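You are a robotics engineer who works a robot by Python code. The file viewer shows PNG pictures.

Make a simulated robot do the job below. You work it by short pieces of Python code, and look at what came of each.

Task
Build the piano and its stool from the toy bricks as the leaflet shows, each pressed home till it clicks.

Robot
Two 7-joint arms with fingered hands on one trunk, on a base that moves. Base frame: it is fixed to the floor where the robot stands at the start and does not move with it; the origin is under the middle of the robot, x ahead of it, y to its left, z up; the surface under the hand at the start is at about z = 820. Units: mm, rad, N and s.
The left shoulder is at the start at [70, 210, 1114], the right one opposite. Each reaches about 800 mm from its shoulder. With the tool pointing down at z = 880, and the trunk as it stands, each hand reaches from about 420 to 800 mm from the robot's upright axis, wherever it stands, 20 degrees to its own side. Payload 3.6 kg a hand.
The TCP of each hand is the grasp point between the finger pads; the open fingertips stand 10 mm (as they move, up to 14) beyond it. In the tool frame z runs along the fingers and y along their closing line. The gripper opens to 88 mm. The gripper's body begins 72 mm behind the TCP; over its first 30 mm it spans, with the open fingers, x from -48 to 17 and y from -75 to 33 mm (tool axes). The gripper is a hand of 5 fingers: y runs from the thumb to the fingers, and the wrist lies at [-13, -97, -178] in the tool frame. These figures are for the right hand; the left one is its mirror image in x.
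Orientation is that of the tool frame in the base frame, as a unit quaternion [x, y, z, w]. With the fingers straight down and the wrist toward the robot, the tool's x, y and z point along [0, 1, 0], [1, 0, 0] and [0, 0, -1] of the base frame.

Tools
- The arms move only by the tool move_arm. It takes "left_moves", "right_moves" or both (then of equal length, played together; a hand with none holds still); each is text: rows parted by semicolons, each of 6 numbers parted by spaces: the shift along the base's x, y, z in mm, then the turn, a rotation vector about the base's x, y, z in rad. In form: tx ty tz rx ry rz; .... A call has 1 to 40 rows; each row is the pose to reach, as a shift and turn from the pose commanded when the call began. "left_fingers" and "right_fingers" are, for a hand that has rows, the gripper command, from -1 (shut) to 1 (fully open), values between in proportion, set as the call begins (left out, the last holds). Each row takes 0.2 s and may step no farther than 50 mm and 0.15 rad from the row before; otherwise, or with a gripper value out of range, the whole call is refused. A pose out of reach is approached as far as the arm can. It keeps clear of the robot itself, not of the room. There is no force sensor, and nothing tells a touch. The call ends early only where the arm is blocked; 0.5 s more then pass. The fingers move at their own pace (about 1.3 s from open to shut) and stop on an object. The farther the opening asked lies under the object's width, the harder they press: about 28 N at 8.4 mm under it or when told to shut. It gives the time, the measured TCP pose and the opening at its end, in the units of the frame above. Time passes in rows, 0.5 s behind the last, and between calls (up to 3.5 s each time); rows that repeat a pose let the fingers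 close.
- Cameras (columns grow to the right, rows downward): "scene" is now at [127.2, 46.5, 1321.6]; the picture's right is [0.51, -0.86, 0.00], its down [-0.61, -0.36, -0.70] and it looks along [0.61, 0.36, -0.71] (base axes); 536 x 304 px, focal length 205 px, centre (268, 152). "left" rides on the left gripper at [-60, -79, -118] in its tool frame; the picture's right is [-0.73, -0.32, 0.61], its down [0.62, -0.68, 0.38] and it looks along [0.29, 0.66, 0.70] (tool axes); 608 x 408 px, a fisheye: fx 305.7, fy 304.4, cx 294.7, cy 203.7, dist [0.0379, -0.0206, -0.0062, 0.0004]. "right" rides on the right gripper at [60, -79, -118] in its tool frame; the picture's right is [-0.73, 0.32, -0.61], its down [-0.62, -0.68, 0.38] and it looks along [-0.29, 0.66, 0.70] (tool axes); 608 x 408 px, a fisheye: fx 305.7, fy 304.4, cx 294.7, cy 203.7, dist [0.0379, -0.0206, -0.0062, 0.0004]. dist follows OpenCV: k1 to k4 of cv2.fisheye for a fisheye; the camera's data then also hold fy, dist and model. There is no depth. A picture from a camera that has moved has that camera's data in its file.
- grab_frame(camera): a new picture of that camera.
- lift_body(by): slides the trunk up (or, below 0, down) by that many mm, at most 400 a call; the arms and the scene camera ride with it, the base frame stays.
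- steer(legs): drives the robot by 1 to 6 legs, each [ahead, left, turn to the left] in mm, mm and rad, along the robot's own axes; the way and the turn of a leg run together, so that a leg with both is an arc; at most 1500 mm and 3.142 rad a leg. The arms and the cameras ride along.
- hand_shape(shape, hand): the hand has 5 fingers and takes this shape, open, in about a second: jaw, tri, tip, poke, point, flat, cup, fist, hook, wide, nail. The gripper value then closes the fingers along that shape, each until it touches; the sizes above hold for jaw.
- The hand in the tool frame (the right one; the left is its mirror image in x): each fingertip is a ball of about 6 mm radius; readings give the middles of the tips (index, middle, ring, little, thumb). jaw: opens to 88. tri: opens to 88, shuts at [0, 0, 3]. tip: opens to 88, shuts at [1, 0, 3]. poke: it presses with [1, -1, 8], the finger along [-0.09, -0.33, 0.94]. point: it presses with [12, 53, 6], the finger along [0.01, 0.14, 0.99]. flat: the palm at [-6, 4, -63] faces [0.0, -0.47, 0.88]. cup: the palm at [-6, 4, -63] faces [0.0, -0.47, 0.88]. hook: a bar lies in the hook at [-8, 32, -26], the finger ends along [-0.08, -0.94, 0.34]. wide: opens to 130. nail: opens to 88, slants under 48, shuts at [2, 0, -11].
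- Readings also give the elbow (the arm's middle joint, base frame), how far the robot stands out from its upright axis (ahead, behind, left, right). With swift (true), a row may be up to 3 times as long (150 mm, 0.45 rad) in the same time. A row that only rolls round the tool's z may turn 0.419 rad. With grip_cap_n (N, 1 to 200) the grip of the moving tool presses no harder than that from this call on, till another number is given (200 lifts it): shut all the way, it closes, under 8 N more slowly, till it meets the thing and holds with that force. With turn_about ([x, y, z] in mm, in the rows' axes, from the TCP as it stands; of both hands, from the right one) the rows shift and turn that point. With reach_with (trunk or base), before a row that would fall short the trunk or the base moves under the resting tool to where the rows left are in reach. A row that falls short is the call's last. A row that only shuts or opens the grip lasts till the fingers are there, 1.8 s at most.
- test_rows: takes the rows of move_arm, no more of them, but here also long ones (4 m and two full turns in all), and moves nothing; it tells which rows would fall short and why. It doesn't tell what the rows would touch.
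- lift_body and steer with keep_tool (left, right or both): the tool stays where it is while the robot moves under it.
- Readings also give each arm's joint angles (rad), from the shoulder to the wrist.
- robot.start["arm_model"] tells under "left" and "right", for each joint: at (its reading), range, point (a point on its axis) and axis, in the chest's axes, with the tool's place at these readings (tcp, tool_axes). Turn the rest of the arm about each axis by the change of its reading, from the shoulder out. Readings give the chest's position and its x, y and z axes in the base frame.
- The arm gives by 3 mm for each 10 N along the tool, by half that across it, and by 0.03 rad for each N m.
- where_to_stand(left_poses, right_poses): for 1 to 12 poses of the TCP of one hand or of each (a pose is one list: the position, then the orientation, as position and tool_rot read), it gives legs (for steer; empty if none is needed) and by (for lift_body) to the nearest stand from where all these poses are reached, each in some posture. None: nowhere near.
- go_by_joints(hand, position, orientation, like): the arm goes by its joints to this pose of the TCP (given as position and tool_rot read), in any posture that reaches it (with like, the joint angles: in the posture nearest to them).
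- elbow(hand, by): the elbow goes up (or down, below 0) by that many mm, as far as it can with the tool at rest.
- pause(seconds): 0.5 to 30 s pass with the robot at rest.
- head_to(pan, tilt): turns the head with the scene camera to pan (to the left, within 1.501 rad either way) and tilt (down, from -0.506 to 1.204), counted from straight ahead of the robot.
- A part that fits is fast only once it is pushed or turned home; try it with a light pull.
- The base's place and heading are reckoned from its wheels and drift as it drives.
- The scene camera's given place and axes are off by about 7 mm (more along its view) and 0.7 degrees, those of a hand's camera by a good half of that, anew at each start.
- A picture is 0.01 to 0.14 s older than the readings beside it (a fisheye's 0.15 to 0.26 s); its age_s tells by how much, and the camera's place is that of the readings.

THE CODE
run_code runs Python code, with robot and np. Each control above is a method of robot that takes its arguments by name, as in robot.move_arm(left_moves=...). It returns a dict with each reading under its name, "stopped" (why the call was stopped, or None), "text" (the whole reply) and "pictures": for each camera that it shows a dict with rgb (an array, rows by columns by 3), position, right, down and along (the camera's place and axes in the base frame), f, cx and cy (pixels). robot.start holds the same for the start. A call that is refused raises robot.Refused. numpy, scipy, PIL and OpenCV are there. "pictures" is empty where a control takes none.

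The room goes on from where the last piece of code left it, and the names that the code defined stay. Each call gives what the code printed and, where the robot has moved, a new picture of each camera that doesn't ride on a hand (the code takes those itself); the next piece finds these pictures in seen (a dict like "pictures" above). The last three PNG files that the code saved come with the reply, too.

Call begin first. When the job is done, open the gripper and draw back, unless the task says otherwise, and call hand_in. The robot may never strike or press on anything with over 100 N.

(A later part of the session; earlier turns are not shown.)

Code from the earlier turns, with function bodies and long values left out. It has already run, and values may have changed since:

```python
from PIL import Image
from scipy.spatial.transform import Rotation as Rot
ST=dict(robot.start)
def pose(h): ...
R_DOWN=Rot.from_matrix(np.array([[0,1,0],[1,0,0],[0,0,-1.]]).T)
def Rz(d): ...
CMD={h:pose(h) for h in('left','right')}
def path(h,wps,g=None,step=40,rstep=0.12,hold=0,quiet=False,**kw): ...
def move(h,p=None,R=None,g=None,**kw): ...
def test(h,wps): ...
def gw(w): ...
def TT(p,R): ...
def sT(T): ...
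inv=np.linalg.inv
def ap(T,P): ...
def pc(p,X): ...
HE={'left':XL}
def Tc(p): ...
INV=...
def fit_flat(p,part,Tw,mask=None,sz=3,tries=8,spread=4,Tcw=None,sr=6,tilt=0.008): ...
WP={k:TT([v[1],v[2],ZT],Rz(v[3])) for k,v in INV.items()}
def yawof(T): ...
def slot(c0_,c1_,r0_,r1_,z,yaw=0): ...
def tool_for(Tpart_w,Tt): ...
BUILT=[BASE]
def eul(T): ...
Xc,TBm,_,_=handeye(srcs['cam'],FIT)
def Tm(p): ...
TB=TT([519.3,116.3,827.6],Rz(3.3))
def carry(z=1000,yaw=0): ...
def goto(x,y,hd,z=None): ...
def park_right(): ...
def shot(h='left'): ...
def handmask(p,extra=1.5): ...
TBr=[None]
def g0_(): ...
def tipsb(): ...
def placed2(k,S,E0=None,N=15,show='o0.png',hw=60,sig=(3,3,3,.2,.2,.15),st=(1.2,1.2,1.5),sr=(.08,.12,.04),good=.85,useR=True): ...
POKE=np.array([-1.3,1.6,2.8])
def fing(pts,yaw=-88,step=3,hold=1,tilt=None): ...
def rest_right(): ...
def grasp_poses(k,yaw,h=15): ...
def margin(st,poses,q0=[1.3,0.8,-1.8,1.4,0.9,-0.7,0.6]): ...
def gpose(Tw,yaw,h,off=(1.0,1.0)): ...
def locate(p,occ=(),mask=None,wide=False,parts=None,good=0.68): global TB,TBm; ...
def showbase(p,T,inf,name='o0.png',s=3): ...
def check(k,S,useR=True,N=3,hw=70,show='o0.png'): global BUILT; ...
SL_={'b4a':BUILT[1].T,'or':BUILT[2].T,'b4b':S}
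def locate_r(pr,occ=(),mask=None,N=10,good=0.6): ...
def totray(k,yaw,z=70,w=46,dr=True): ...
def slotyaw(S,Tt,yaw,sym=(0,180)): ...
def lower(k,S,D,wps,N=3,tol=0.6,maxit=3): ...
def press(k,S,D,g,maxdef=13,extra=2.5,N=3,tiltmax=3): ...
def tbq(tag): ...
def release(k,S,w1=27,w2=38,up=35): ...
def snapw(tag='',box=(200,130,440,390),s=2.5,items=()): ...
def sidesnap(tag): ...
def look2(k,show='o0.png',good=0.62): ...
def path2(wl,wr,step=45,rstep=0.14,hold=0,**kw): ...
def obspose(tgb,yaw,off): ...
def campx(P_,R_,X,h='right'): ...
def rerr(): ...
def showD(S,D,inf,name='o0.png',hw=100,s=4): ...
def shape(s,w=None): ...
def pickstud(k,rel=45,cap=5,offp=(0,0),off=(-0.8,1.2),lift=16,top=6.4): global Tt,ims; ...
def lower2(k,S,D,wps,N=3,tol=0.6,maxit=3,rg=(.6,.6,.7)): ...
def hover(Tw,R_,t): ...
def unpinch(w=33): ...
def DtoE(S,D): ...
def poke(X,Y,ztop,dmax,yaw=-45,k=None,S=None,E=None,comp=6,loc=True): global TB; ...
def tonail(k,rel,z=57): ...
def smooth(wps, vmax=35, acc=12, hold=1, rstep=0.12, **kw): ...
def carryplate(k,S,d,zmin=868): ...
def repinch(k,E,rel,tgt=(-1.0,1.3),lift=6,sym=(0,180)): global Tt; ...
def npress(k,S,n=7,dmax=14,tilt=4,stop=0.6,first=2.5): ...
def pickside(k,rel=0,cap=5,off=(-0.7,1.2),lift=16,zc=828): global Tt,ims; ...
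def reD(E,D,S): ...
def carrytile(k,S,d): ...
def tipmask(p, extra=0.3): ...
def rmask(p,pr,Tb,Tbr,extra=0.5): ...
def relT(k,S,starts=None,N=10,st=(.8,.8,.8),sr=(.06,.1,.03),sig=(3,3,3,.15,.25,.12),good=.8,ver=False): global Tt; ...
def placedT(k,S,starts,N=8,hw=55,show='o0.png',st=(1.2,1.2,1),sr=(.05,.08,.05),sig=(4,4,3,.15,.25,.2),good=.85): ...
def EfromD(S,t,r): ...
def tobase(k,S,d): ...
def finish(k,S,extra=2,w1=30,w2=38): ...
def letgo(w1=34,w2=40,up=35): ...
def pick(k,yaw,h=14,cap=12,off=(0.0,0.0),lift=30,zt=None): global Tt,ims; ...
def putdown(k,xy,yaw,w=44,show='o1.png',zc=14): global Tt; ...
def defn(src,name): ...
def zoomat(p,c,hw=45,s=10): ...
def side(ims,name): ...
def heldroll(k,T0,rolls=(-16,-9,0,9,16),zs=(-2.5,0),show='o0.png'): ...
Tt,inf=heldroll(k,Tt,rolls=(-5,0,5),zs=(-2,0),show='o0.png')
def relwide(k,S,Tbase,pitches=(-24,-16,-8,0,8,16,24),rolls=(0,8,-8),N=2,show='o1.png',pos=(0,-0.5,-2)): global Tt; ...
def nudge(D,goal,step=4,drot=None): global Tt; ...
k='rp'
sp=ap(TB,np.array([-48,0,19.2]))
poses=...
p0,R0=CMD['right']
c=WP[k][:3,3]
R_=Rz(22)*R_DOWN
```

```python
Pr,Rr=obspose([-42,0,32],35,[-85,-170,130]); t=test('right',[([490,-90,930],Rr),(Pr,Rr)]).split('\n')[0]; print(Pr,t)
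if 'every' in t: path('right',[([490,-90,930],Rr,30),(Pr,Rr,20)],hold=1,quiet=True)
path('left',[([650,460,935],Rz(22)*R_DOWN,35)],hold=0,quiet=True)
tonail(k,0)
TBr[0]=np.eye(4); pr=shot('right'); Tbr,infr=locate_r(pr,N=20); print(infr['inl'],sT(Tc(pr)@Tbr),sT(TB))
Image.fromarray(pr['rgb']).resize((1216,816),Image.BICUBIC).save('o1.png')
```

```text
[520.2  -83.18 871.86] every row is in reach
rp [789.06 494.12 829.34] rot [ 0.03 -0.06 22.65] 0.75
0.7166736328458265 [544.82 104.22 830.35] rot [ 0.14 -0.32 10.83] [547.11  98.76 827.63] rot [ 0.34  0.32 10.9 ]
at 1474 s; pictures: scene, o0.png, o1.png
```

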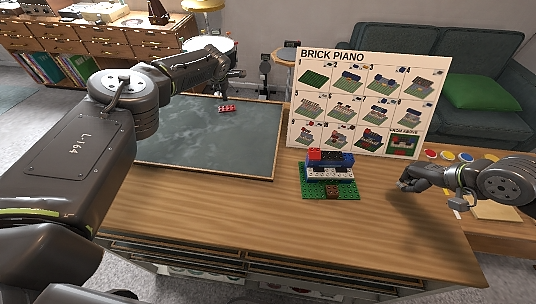

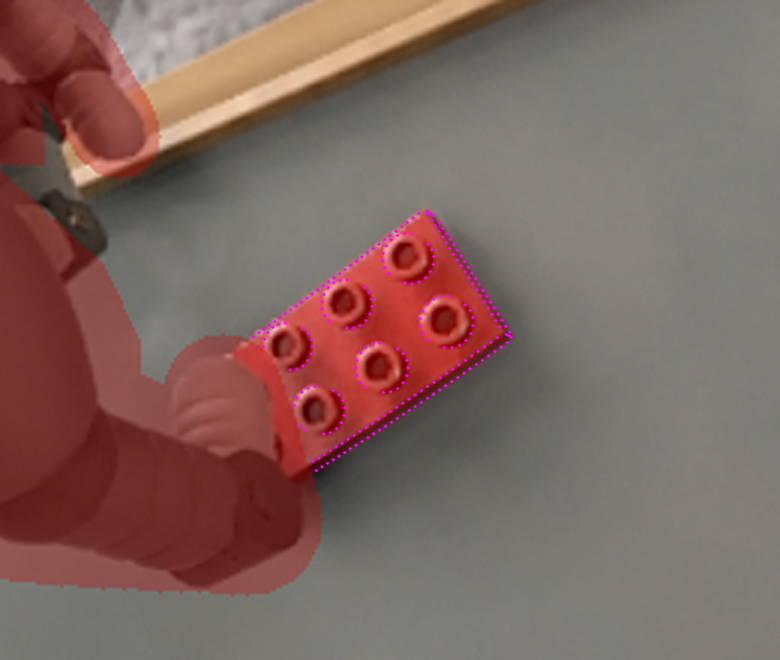

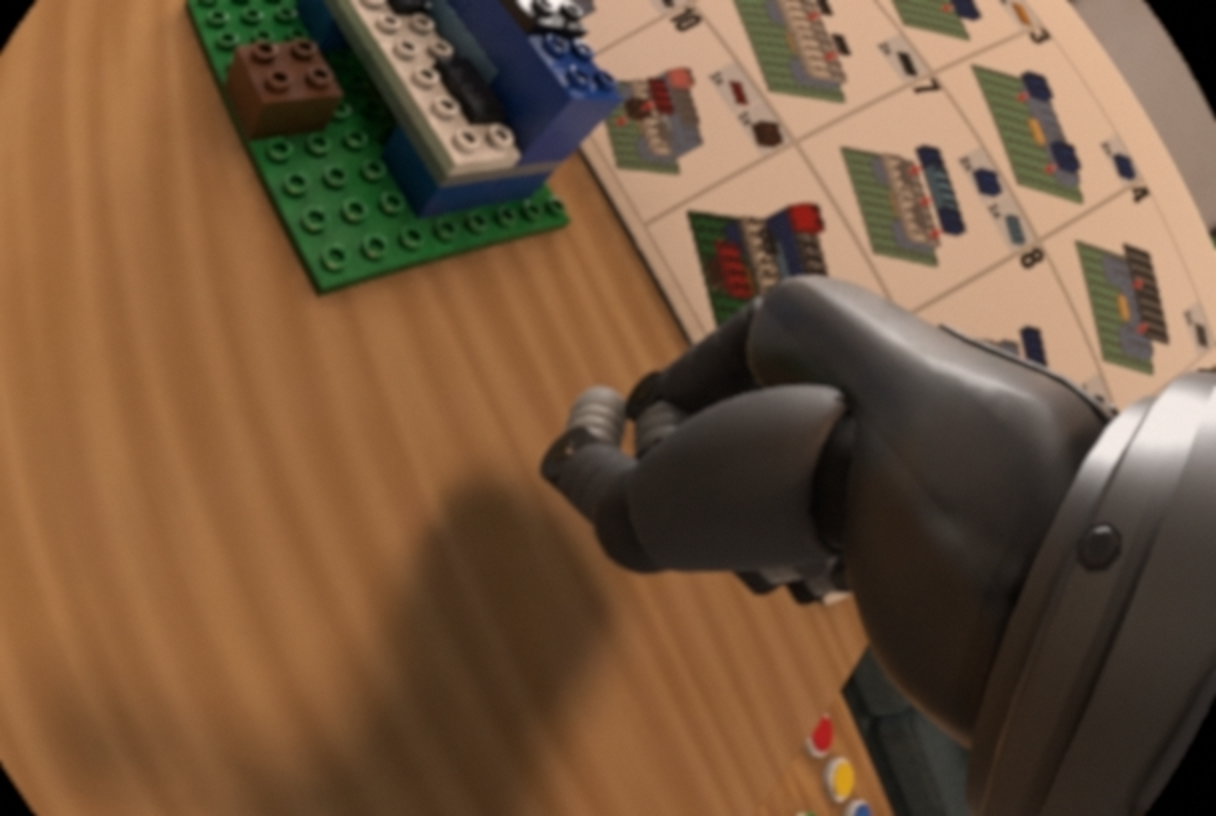

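```python
move('right',CMD['right'][0]+[0,0,22],step=15,hold=1,quiet=True)
p=shot(); Tw,inf,T=fit_flat(p,INV[k][0],WP[k],handmask(p),tries=3,spread=1,sr=2,sz=1); cc=pc(p,ap(T,inf['P'])).mean(0)
g=np.array([[x,y,0] for x in np.arange(20,100,1.) for y in np.arange(-60,60,1.)]); uv=pc(p,ap(T,g))
for q in [(90,195),(230,148),(400,68)]:
    u=cc-[130,110]+np.array(q)/3; print(g[np.argmin(np.linalg.norm(uv-u,axis=1))])
```

```text
[83. 45.  0.]
[64.  2.  0.]
[ 50. -44.   0.]
at 1475 s; pictures: scene
```

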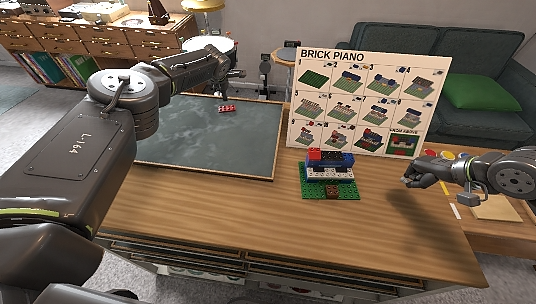

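```python
ok=pickside(k,off=(-1.0,1.2)); print(ok)
Tt,inf=heldroll(k,TT([0,0,0],Rot.from_euler('xyz',[180,0,eul(Tt)[2]],degrees=True)),show='o1.png')
```

```text
rp [788.68 494.09 826.95] rot [ 0.09 -0.14 23.1 ] 246 0.83 0.23 [0.28 0.18 0.47]
rp [789.87 493.68 828.62] rot [ 0.08 -0.19 23.08] 230 0.86 0.24 [0.26 0.16 0.38]
in tool [-1.84  2.14  8.38]
826.2 -0.7; 825.0 -0.2; 823.8 -0.6; 822.6 0.8; 821.4 1.7; 820.2 3.0; held [ 0.17  1.18 -4.35] rot [179.96  -0.03  90.32] 216 0.83 0.25 [0.37 0.18 0.48 0.54 0.54 0.34] 41.1
down 1482.0 w 41.1 [[0.1, 26.5, -10.9], [6.6, -2.7, -38.8], [-0.3, -28.3, -11.3]] z 823.2 cmd 820.2
shut 1483.1 w 33.3 [[-2.3, 18.0, -10.9], [6.6, -2.7, -38.8], [0.0, -25.9, -11.7]] z 822.5 cmd 820.2
lift 1484.2 w 25.6 [[-2.3, 18.0, -10.9], [6.8, -3.1, -46.9], [-0.5, -20.2, -10.9]] z 835.9 cmd 836.2
held [2.65 5.45 4.22] rot [-168.61   -3.19   90.04] 194 0.52 0.33 [0.63 0.12 0.83 0.74 1.04 0.42] 25.6
False
held [1.44 1.41 0.22] rot [-169.97    2.99   91.73] 0.8 25.6 [ -2.3  18.  -10.9] [ -0.5 -20.2 -10.9] 1484.2
at 1484 s; pictures: scene, o0.png, o1.png
```

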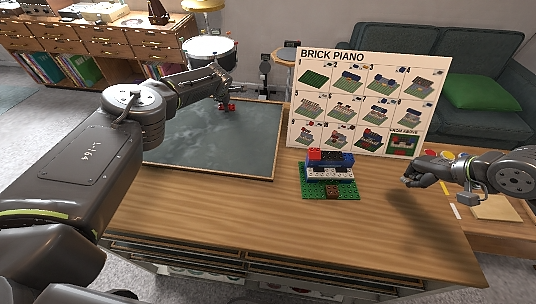

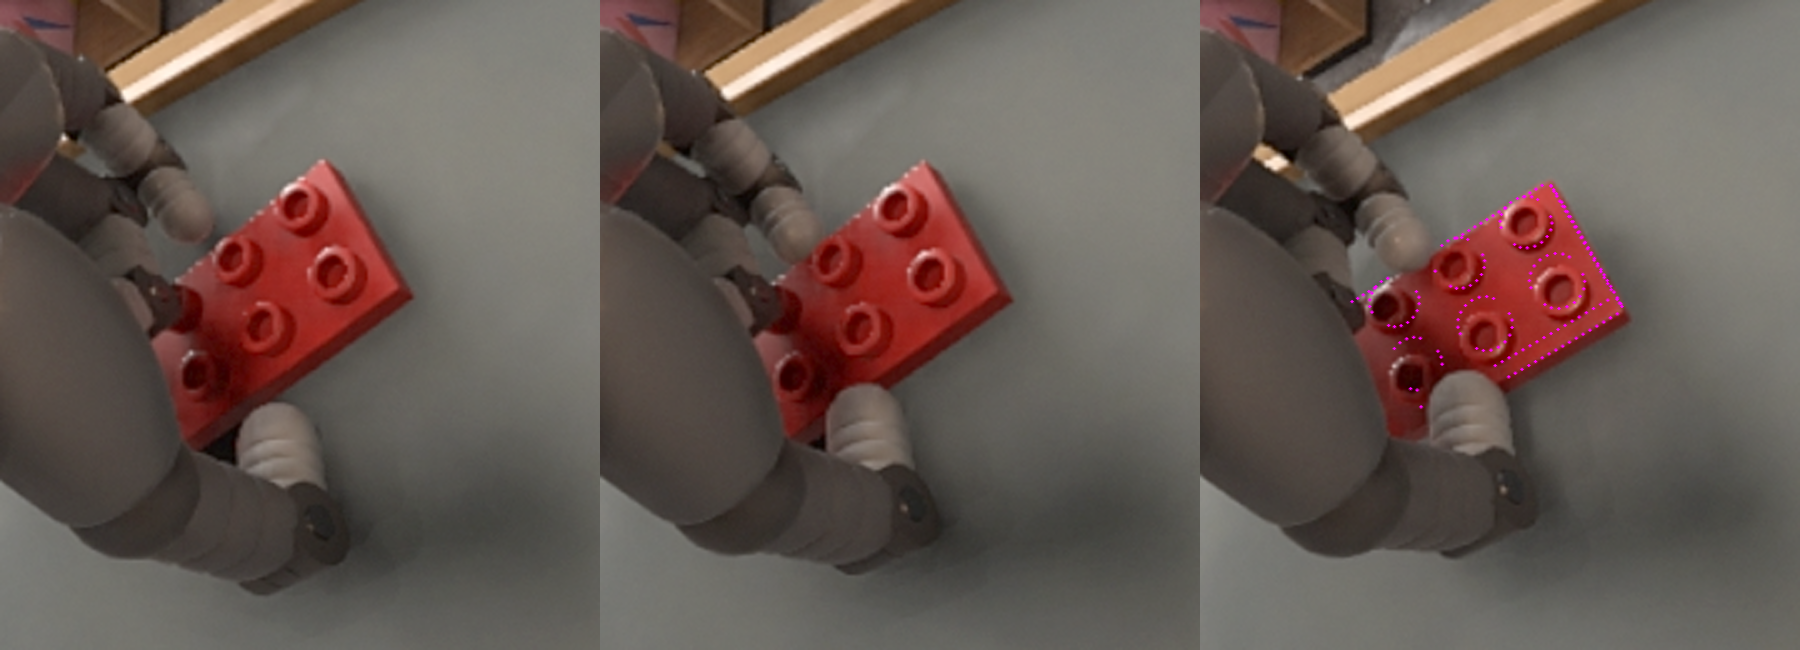

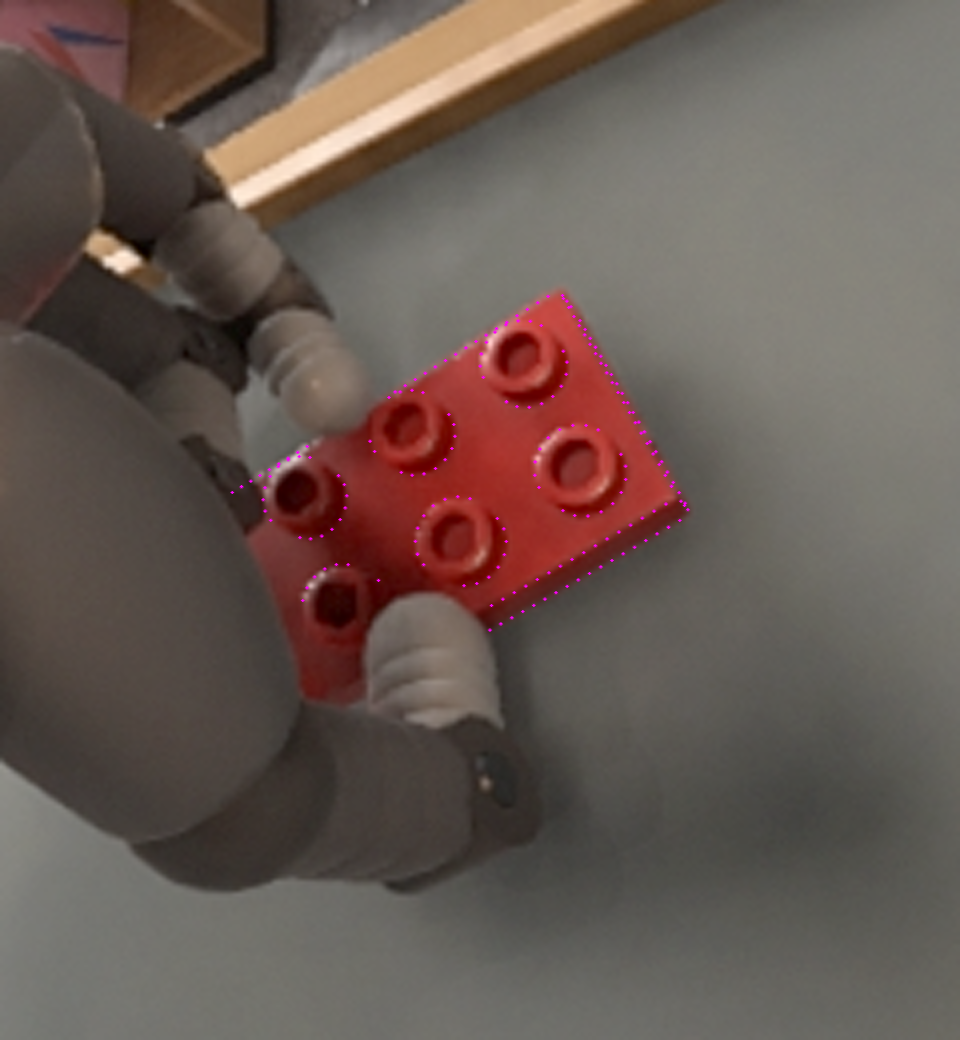

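```python
S=slotyaw(slot(3,6,0,1,19.2),Tt,11)
Tf=TT(Tt[:3,3],Rot.from_euler('xyz',[180,0,eul(Tt)[2]],degrees=True))
P_,R_=tool_for(TB@TT([-6,1,25],np.eye(3))@S,Tf); R_=Rz(yawof(TT([0,0,0],R_*R_DOWN.inv())))*R_DOWN
p0,R0=CMD['left']; print(P_)
wps=[([p0[0]-12,p0[1]-5,860],R0),([560,390,872],R_),([480,230,882],R_),([P_[0]-3,P_[1]+5,879],R_),(P_,R_)]
t=test('left',wps+[(P_-[0,0,30],R_)]).split('\n')[0]; print(t)
if 'every' in t:
    smooth(wps,vmax=40)
    p=shot(); Tb,infb=locate(p,occ=[INV[k][0].at(inv(HE['left'])@Tt)],wide=True); print(infb['inl'],TB[:3,3]); TBr[0]=np.eye(4)
    D,inf=relwide(k,S,Tt,pitches=(-8,0,6,12,18),rolls=(0,),pos=Tt[:3,3],N=3)
```

```text
[493.12  87.6  872.34]
every row is in reach
0.6864341210376341 [544.21 103.82 827.47]
[(0.62, 0, 0), (0.62, -8, 0), (0.37, 6, 0), (0.33, 12, 0), (0.26, 18, 0)]
relW [-4.47 -5.53 25.74] rot [ 8.08  0.12 -1.41] | in hand [ 0.26  1.68 -1.13] rot [-172.02   -1.27   92.58] | inl 0.62 (0.68 0.57) w 25.1 t 1488.8
at 1489 s; pictures: scene, o1.png
```

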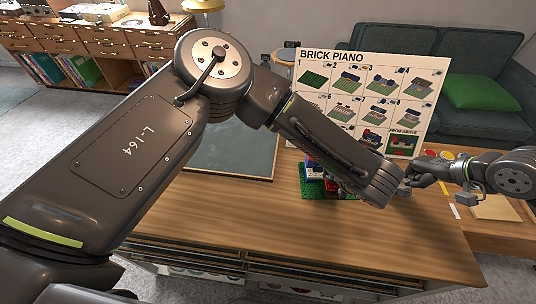

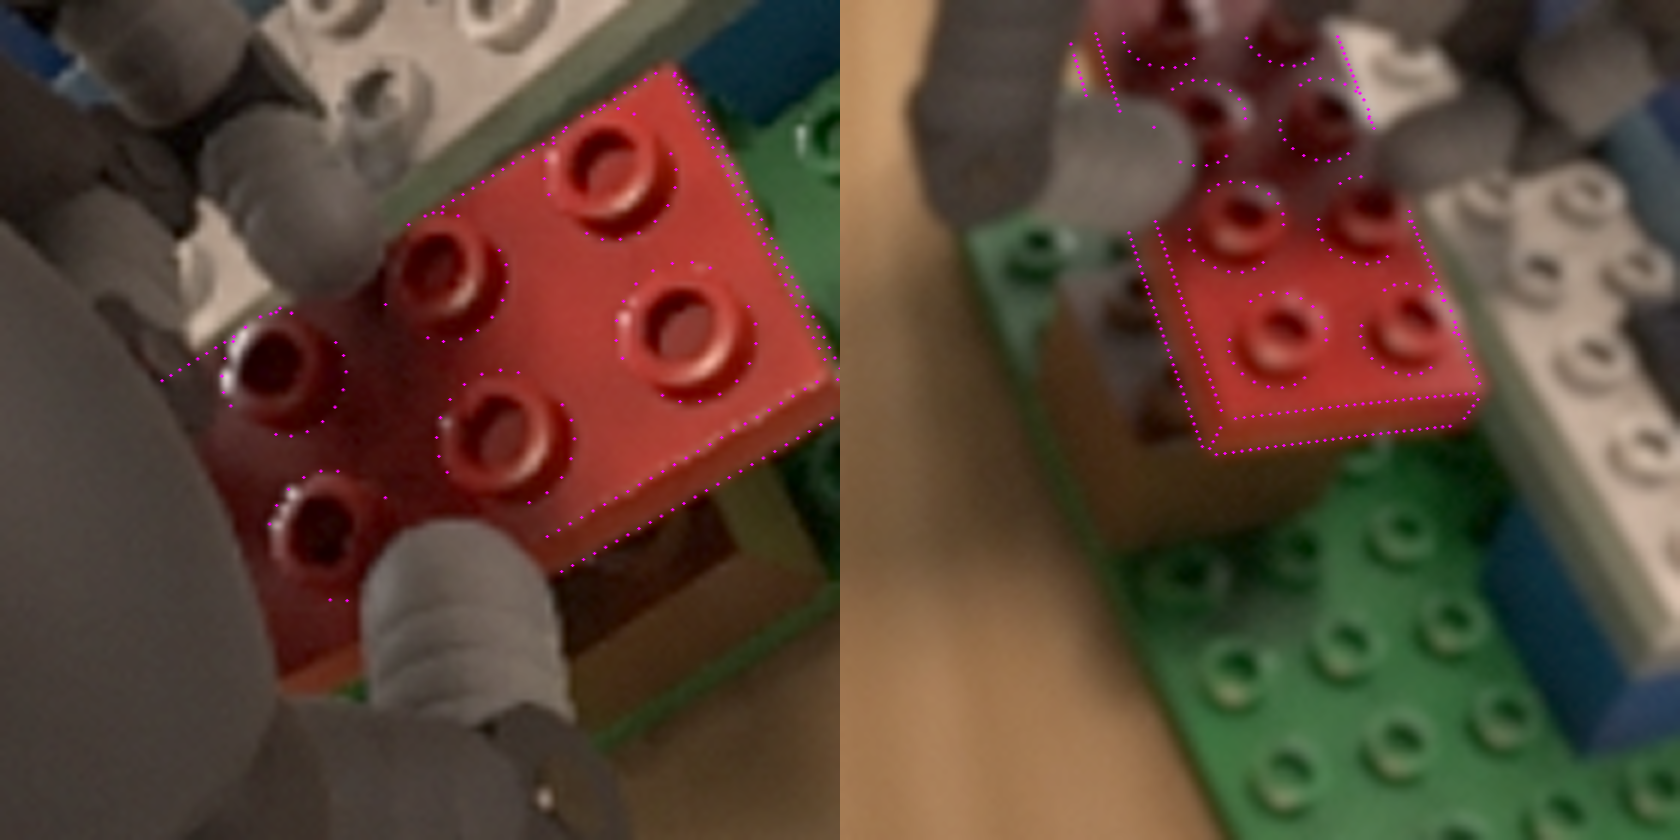

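```python
nudge(D,(0,0,13),step=5,drot=[-3,-3,1.3])
D,inf=relwide(k,S,Tt,pitches=(-4,0,4),rolls=(0,),pos=Tt[:3,3],N=3,show=None)
if inf['inl']>0.5:
    nudge(D,(0.1,0,7.5),step=2.5,drot=[0,0,-0.8*eul(D)[2]])
    D,inf=relwide(k,S,Tt,pitches=(-4,0,4),rolls=(0,),pos=Tt[:3,3],N=3)
print(pose('left')[0]-CMD['left'][0], ST['left_fingertips'])
```

```text
[(0.66, 4, 0), (0.65, 0, 0), (0.65, -4, 0)]
relW [ 1.06  0.39 12.65] rot [ 5.19 -2.59  0.01] | in hand [ 0.26  1.89 -0.97] rot [-172.29   -1.13   93.06] | inl 0.66 (0.72 0.57) w 25.0 t 1489.9
[(0.65, 4, 0), (0.65, 0, 0), (0.64, -4, 0)]
relW [-0.62  0.16  7.71] rot [ 5.88 -2.78  0.4 ] | in hand [ 0.35  1.85 -1.1 ] rot [-171.54   -0.87   92.77] | inl 0.65 (0.73 0.56) w 25.0 t 1491.0
[-0.53  0.17 -2.68] [[-1.1, 17.4, -11.0], [7.6, -1.8, -46.6], [20.6, -5.0, -53.1], [30.3, -6.5, -57.6], [-1.1, -19.0, -11.0]]
at 1491 s; pictures: scene, o1.png
```

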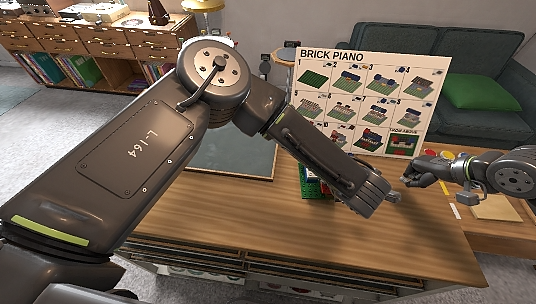

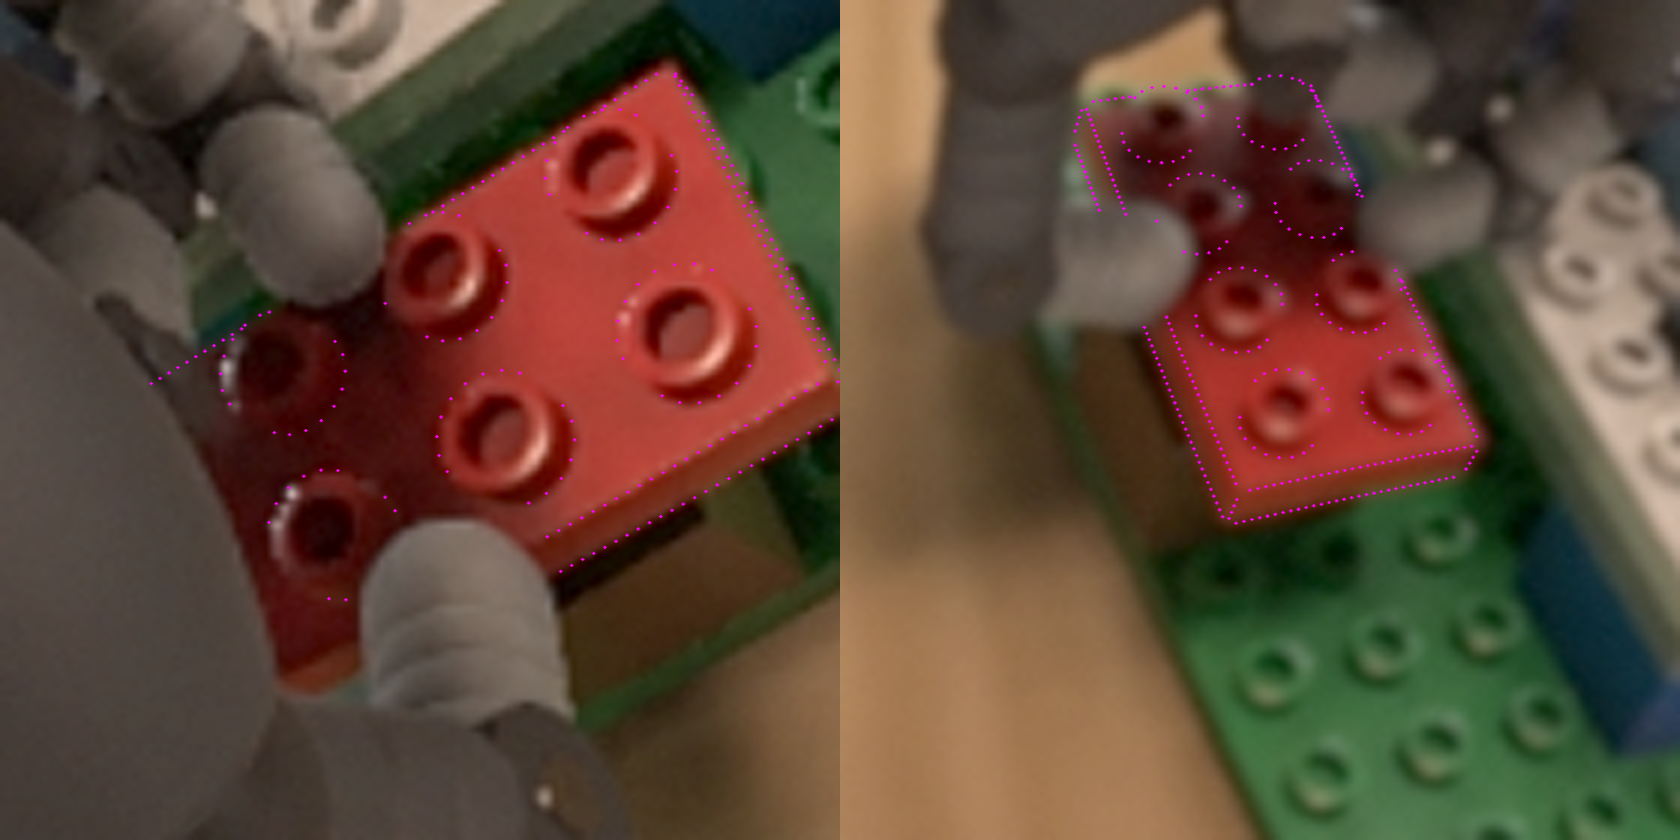

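```python
nudge(D,(0.1,0.0,4.4),step=1.5,drot=[0,0,-0.7*eul(D)[2]])
D,inf=relwide(k,S,Tt,pitches=(-5,-2,1),rolls=(0,),pos=Tt[:3,3],N=3)
print(pose('left')[0]-CMD['left'][0], ST['left_fingertips'], TB[:3,3])
```

```text
[(0.62, -5, 0), (0.62, -2, 0), (0.62, 1, 0)]
relW [0.36 0.24 3.57] rot [ 5.3  -2.58 -0.08] | in hand [ 0.46  2.03 -0.85] rot [-172.13   -1.08   93.45] | inl 0.62 (0.72 0.55) w 25.3 t 1492.2
[-0.74  0.82 -1.46] [[-1.4, 18.5, -11.6], [7.6, -1.8, -46.6], [20.6, -5.0, -53.1], [30.3, -6.5, -57.6], [-1.1, -19.0, -11.0]] [544.45 102.3  828.73]
at 1492 s; pictures: scene, o1.png
```

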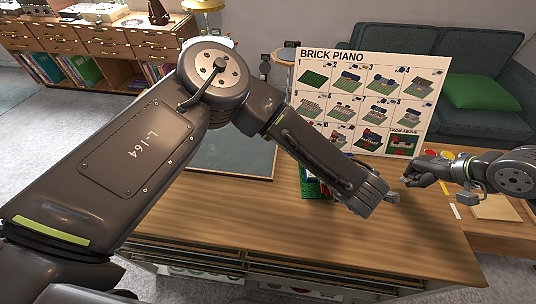

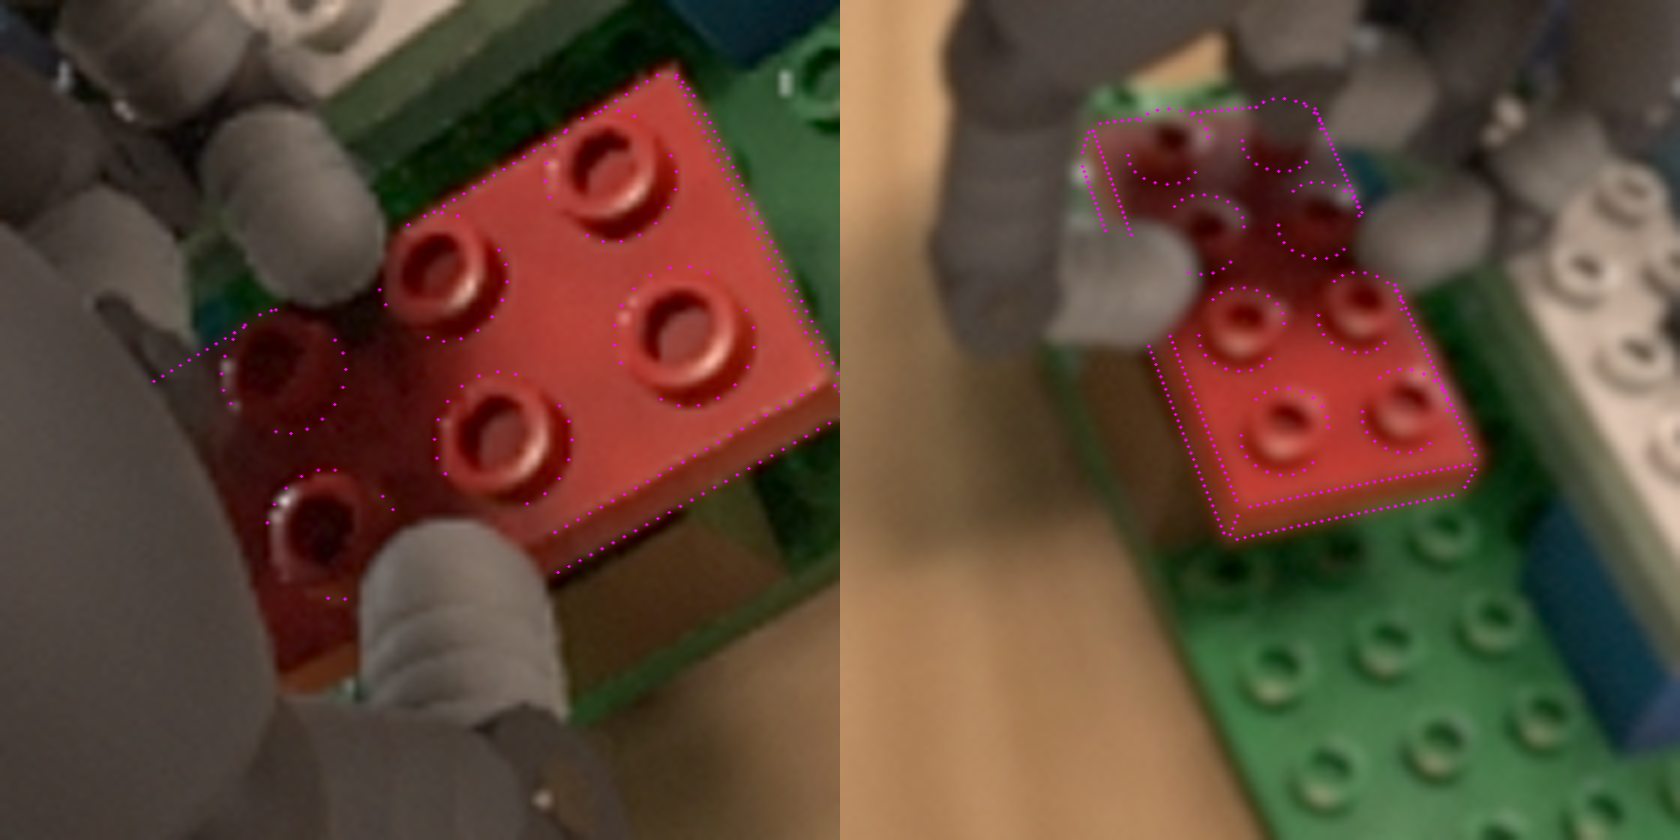

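```python
for i in range(3):
    move('left',CMD['left'][0]-[0,0,1.2],step=1,hold=1,quiet=True)
    D,inf=relwide(k,S,Tt,pitches=(-3,0),rolls=(0,),pos=Tt[:3,3],N=3)
    df=(pose('left')[0]-CMD['left'][0]); print(df,ST['left_fingertips'][0],ST['left_fingertips'][4])
    if df[2]>1.2 or inf['inl']<0.5 or abs(eul(D)[1])>5: break
```

```text
[(0.62, -3, 0), (0.62, 0, 0)]
relW [0.3  0.12 3.37] rot [ 4.72 -2.3  -0.49] | in hand [ 0.26  2.04 -1.02] rot [-172.75   -1.33   93.37] | inl 0.62 (0.71 0.54) w 25.0 t 1492.9
[-0.84  0.92 -0.46] [-1.4, 18.5, -11.6] [-1.2, -19.4, -12.0]
[(0.64, 0, 0), (0.64, -3, 0)]
relW [0.43 0.19 2.91] rot [ 3.85 -2.01 -0.53] | in hand [ 0.23  2.09 -1.16] rot [-173.58   -1.59   93.38] | inl 0.64 (0.70 0.54) w 25.1 t 1493.6
[-0.24  1.32  0.34] [-1.4, 18.5, -11.6] [-1.2, -19.4, -12.0]
[(0.63, 0, 0), (0.63, -3, 0)]
relW [0.32 0.17 2.61] rot [ 3.65 -1.62 -0.2 ] | in hand [ 0.19  2.12 -1.27] rot [-173.72   -2.     93.08] | inl 0.63 (0.72 0.54) w 25.2 t 1494.3
[-0.44  1.22  1.34] [-1.4, 18.5, -11.6] [-1.2, -19.4, -12.0]
at 1494 s; pictures: scene, o1.png
```

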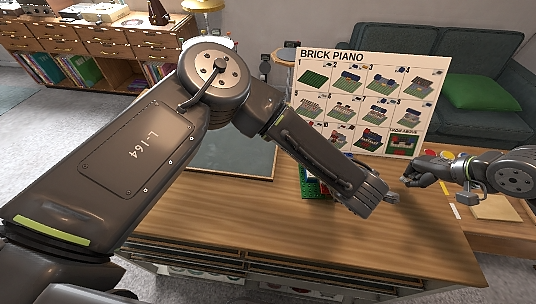

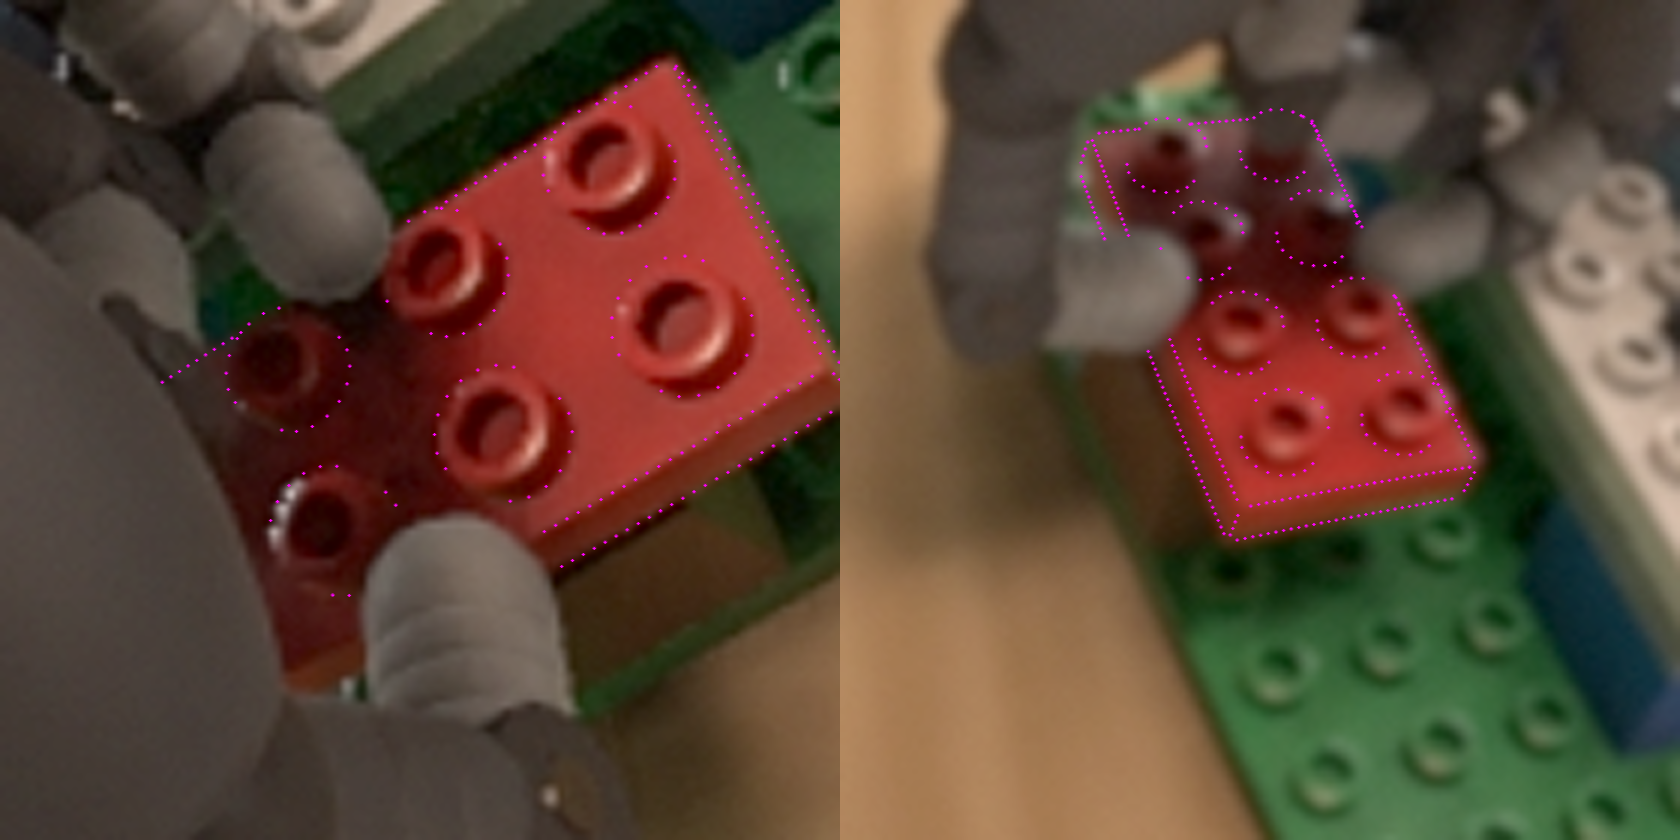

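```python
move('left',CMD['left'][0]+[0,0,2.8],step=1.5,hold=1,quiet=True)
move('left',CMD['left'][0]+[0,0,1.2],g=gw(34),step=0.6,hold=2,quiet=True)
print(ST['left_grip_width'],ST['left_fingertips'][0],ST['left_fingertips'][4])
p0=CMD['left'][0]; path('left',[(p0+[0,0,5],None,1.5),(p0+[0,0,14],None,4),(p0+[-3,0,40],None,10)],hold=1,quiet=True)
E=placedT(k,S,[DtoE(S,D)],N=6,hw=60)
```

```text
34.8 [-1.2, 23.1, -11.6] [-0.6, -24.3, -11.6]
placed rp [-0.09  0.12  3.18] rot [ 5.45 -1.75  0.38] inl 0.70 (0.72, 0.65) TB [544.65 102.23 830.03] 10.7
at 1499 s; pictures: scene, o0.png
```

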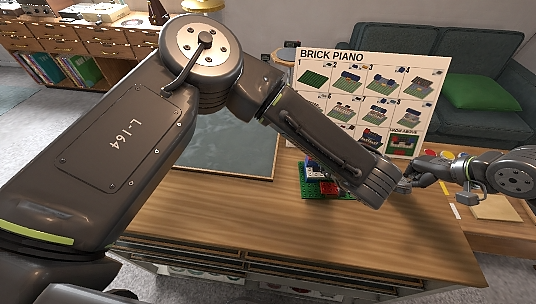

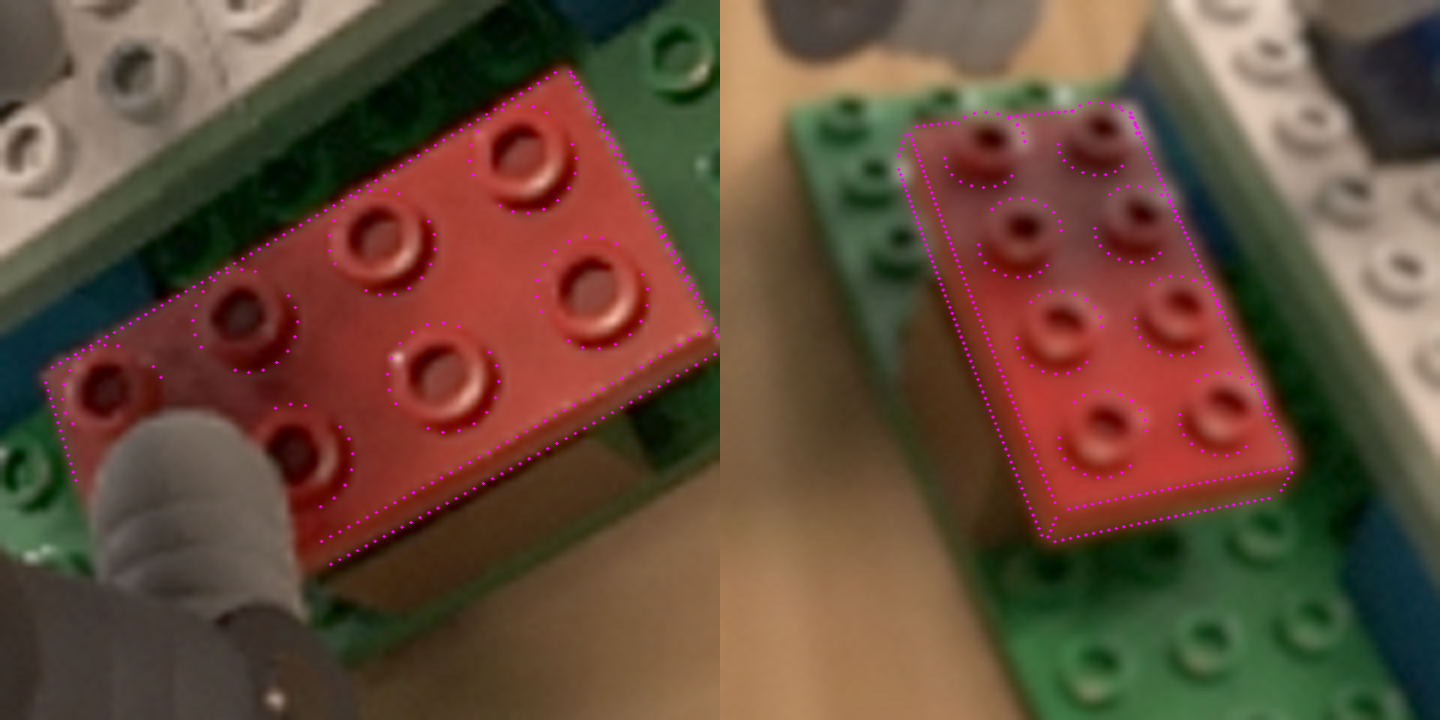

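```python
p0,R0=CMD['left']
Rq=Rot.from_matrix(TB[:3,:3])*Rz(-90)*R_DOWN
path('left',[([p0[0]-20,p0[1]+5,935],R0,15)],hold=1,quiet=True)
shape('poke')
tp=ap(TB,np.array([-52,0,25.6+50]))-Rq.apply(POKE)
t=test('left',[([p0[0]-20,p0[1]+5,935],Rq),(tp,Rq),(tp-[0,0,65],Rq)]).split('\n')[0]; print(t)
if 'every' in t:
    path('left',[([p0[0]-20,p0[1]+5,935],Rq,20),(tp,Rq,15)],hold=1,quiet=True)
    p=shot(); Tb,infb=locate(p,occ=[INV[k][0].at(inv(Tm(p))@TBm@E)]); print(infb['inl'],TB[:3,3])
    poke(-48,0.5,19.2+3+6.4,8.5,yaw=-90,k=k,S=S,E=E,comp=3)
    E=placedT(k,S,[S,E],N=6,hw=60)
```

```text
every row is in reach
0.6672493911814613 [544.22 101.34 827.31]
poke -48 0.5 [(28.7, 1.2), (26.5, 3.0), (24.7, 5.2), (24.3, 8.1)]
placed rp [ 0.02 -0.08 -0.19] rot [ 0.24 -0.57  0.2 ] inl 0.69 (0.66, 0.59) TB [544.98 100.02 829.3 ] 11.2
at 1516 s; pictures: scene, o0.png
```

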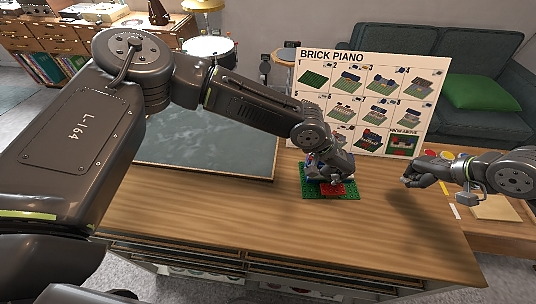

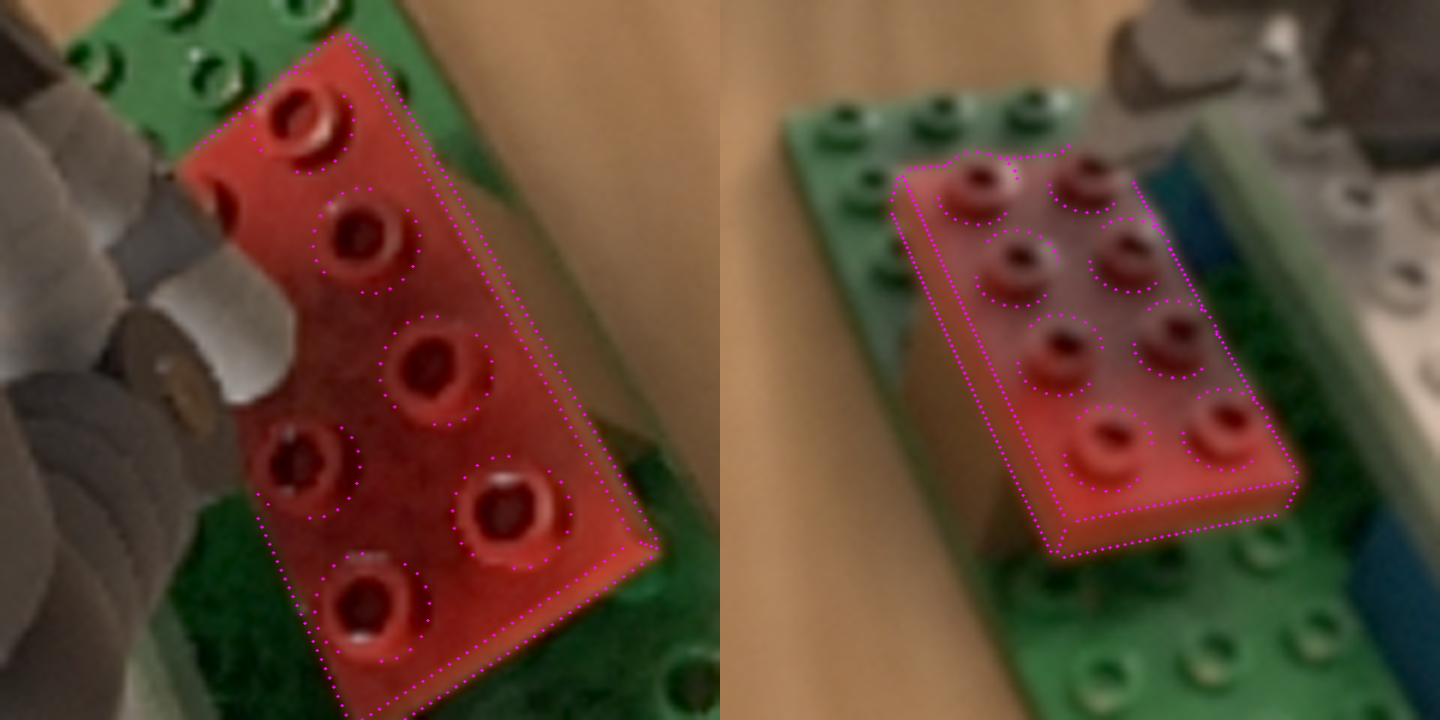

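```python
BUILT.append(INV[k][0].at(S)); SL_[k]=S
p0,R0=CMD['left']
path('left',[([p0[0]-25,p0[1]+10,930],R0,15),([440,330,980],Rz(-30)*R_DOWN,35)],hold=1,quiet=True)
s0=robot.start['pictures']['scene']; s1=robot.grab_frame(camera='scene')['pictures']['scene']
print({a:v for a,v in s0.items() if a!='rgb'}); print({a:v for a,v in s1.items() if a!='rgb'})
Image.fromarray(s0['rgb']).resize((1608,912),Image.BICUBIC).save('o0.png'); Image.fromarray(s1['rgb']).resize((1608,912),Image.BICUBIC).save('o1.png')
```

```text
{'position': array([ 127.2,   46.5, 1321.6]), 'right': array([ 0.51, -0.86,  0.  ]), 'down': array([-0.61, -0.36, -0.7 ]), 'along': array([ 0.61,  0.36, -0.71]), 'f': 204.6, 'cx': 268.0, 'cy': 152.0, 'age_s': 0.038}
{'position': array([ 181.1,  215.3, 1331. ]), 'right': array([ 0.19, -0.98, -0.  ]), 'down': array([-0.74, -0.15, -0.66]), 'along': array([ 0.64,  0.13, -0.75]), 'f': 204.6, 'cx': 268.0, 'cy': 152.0, 'age_s': 0.042}
at 1519 s; pictures: scene, o0.png, o1.png
```

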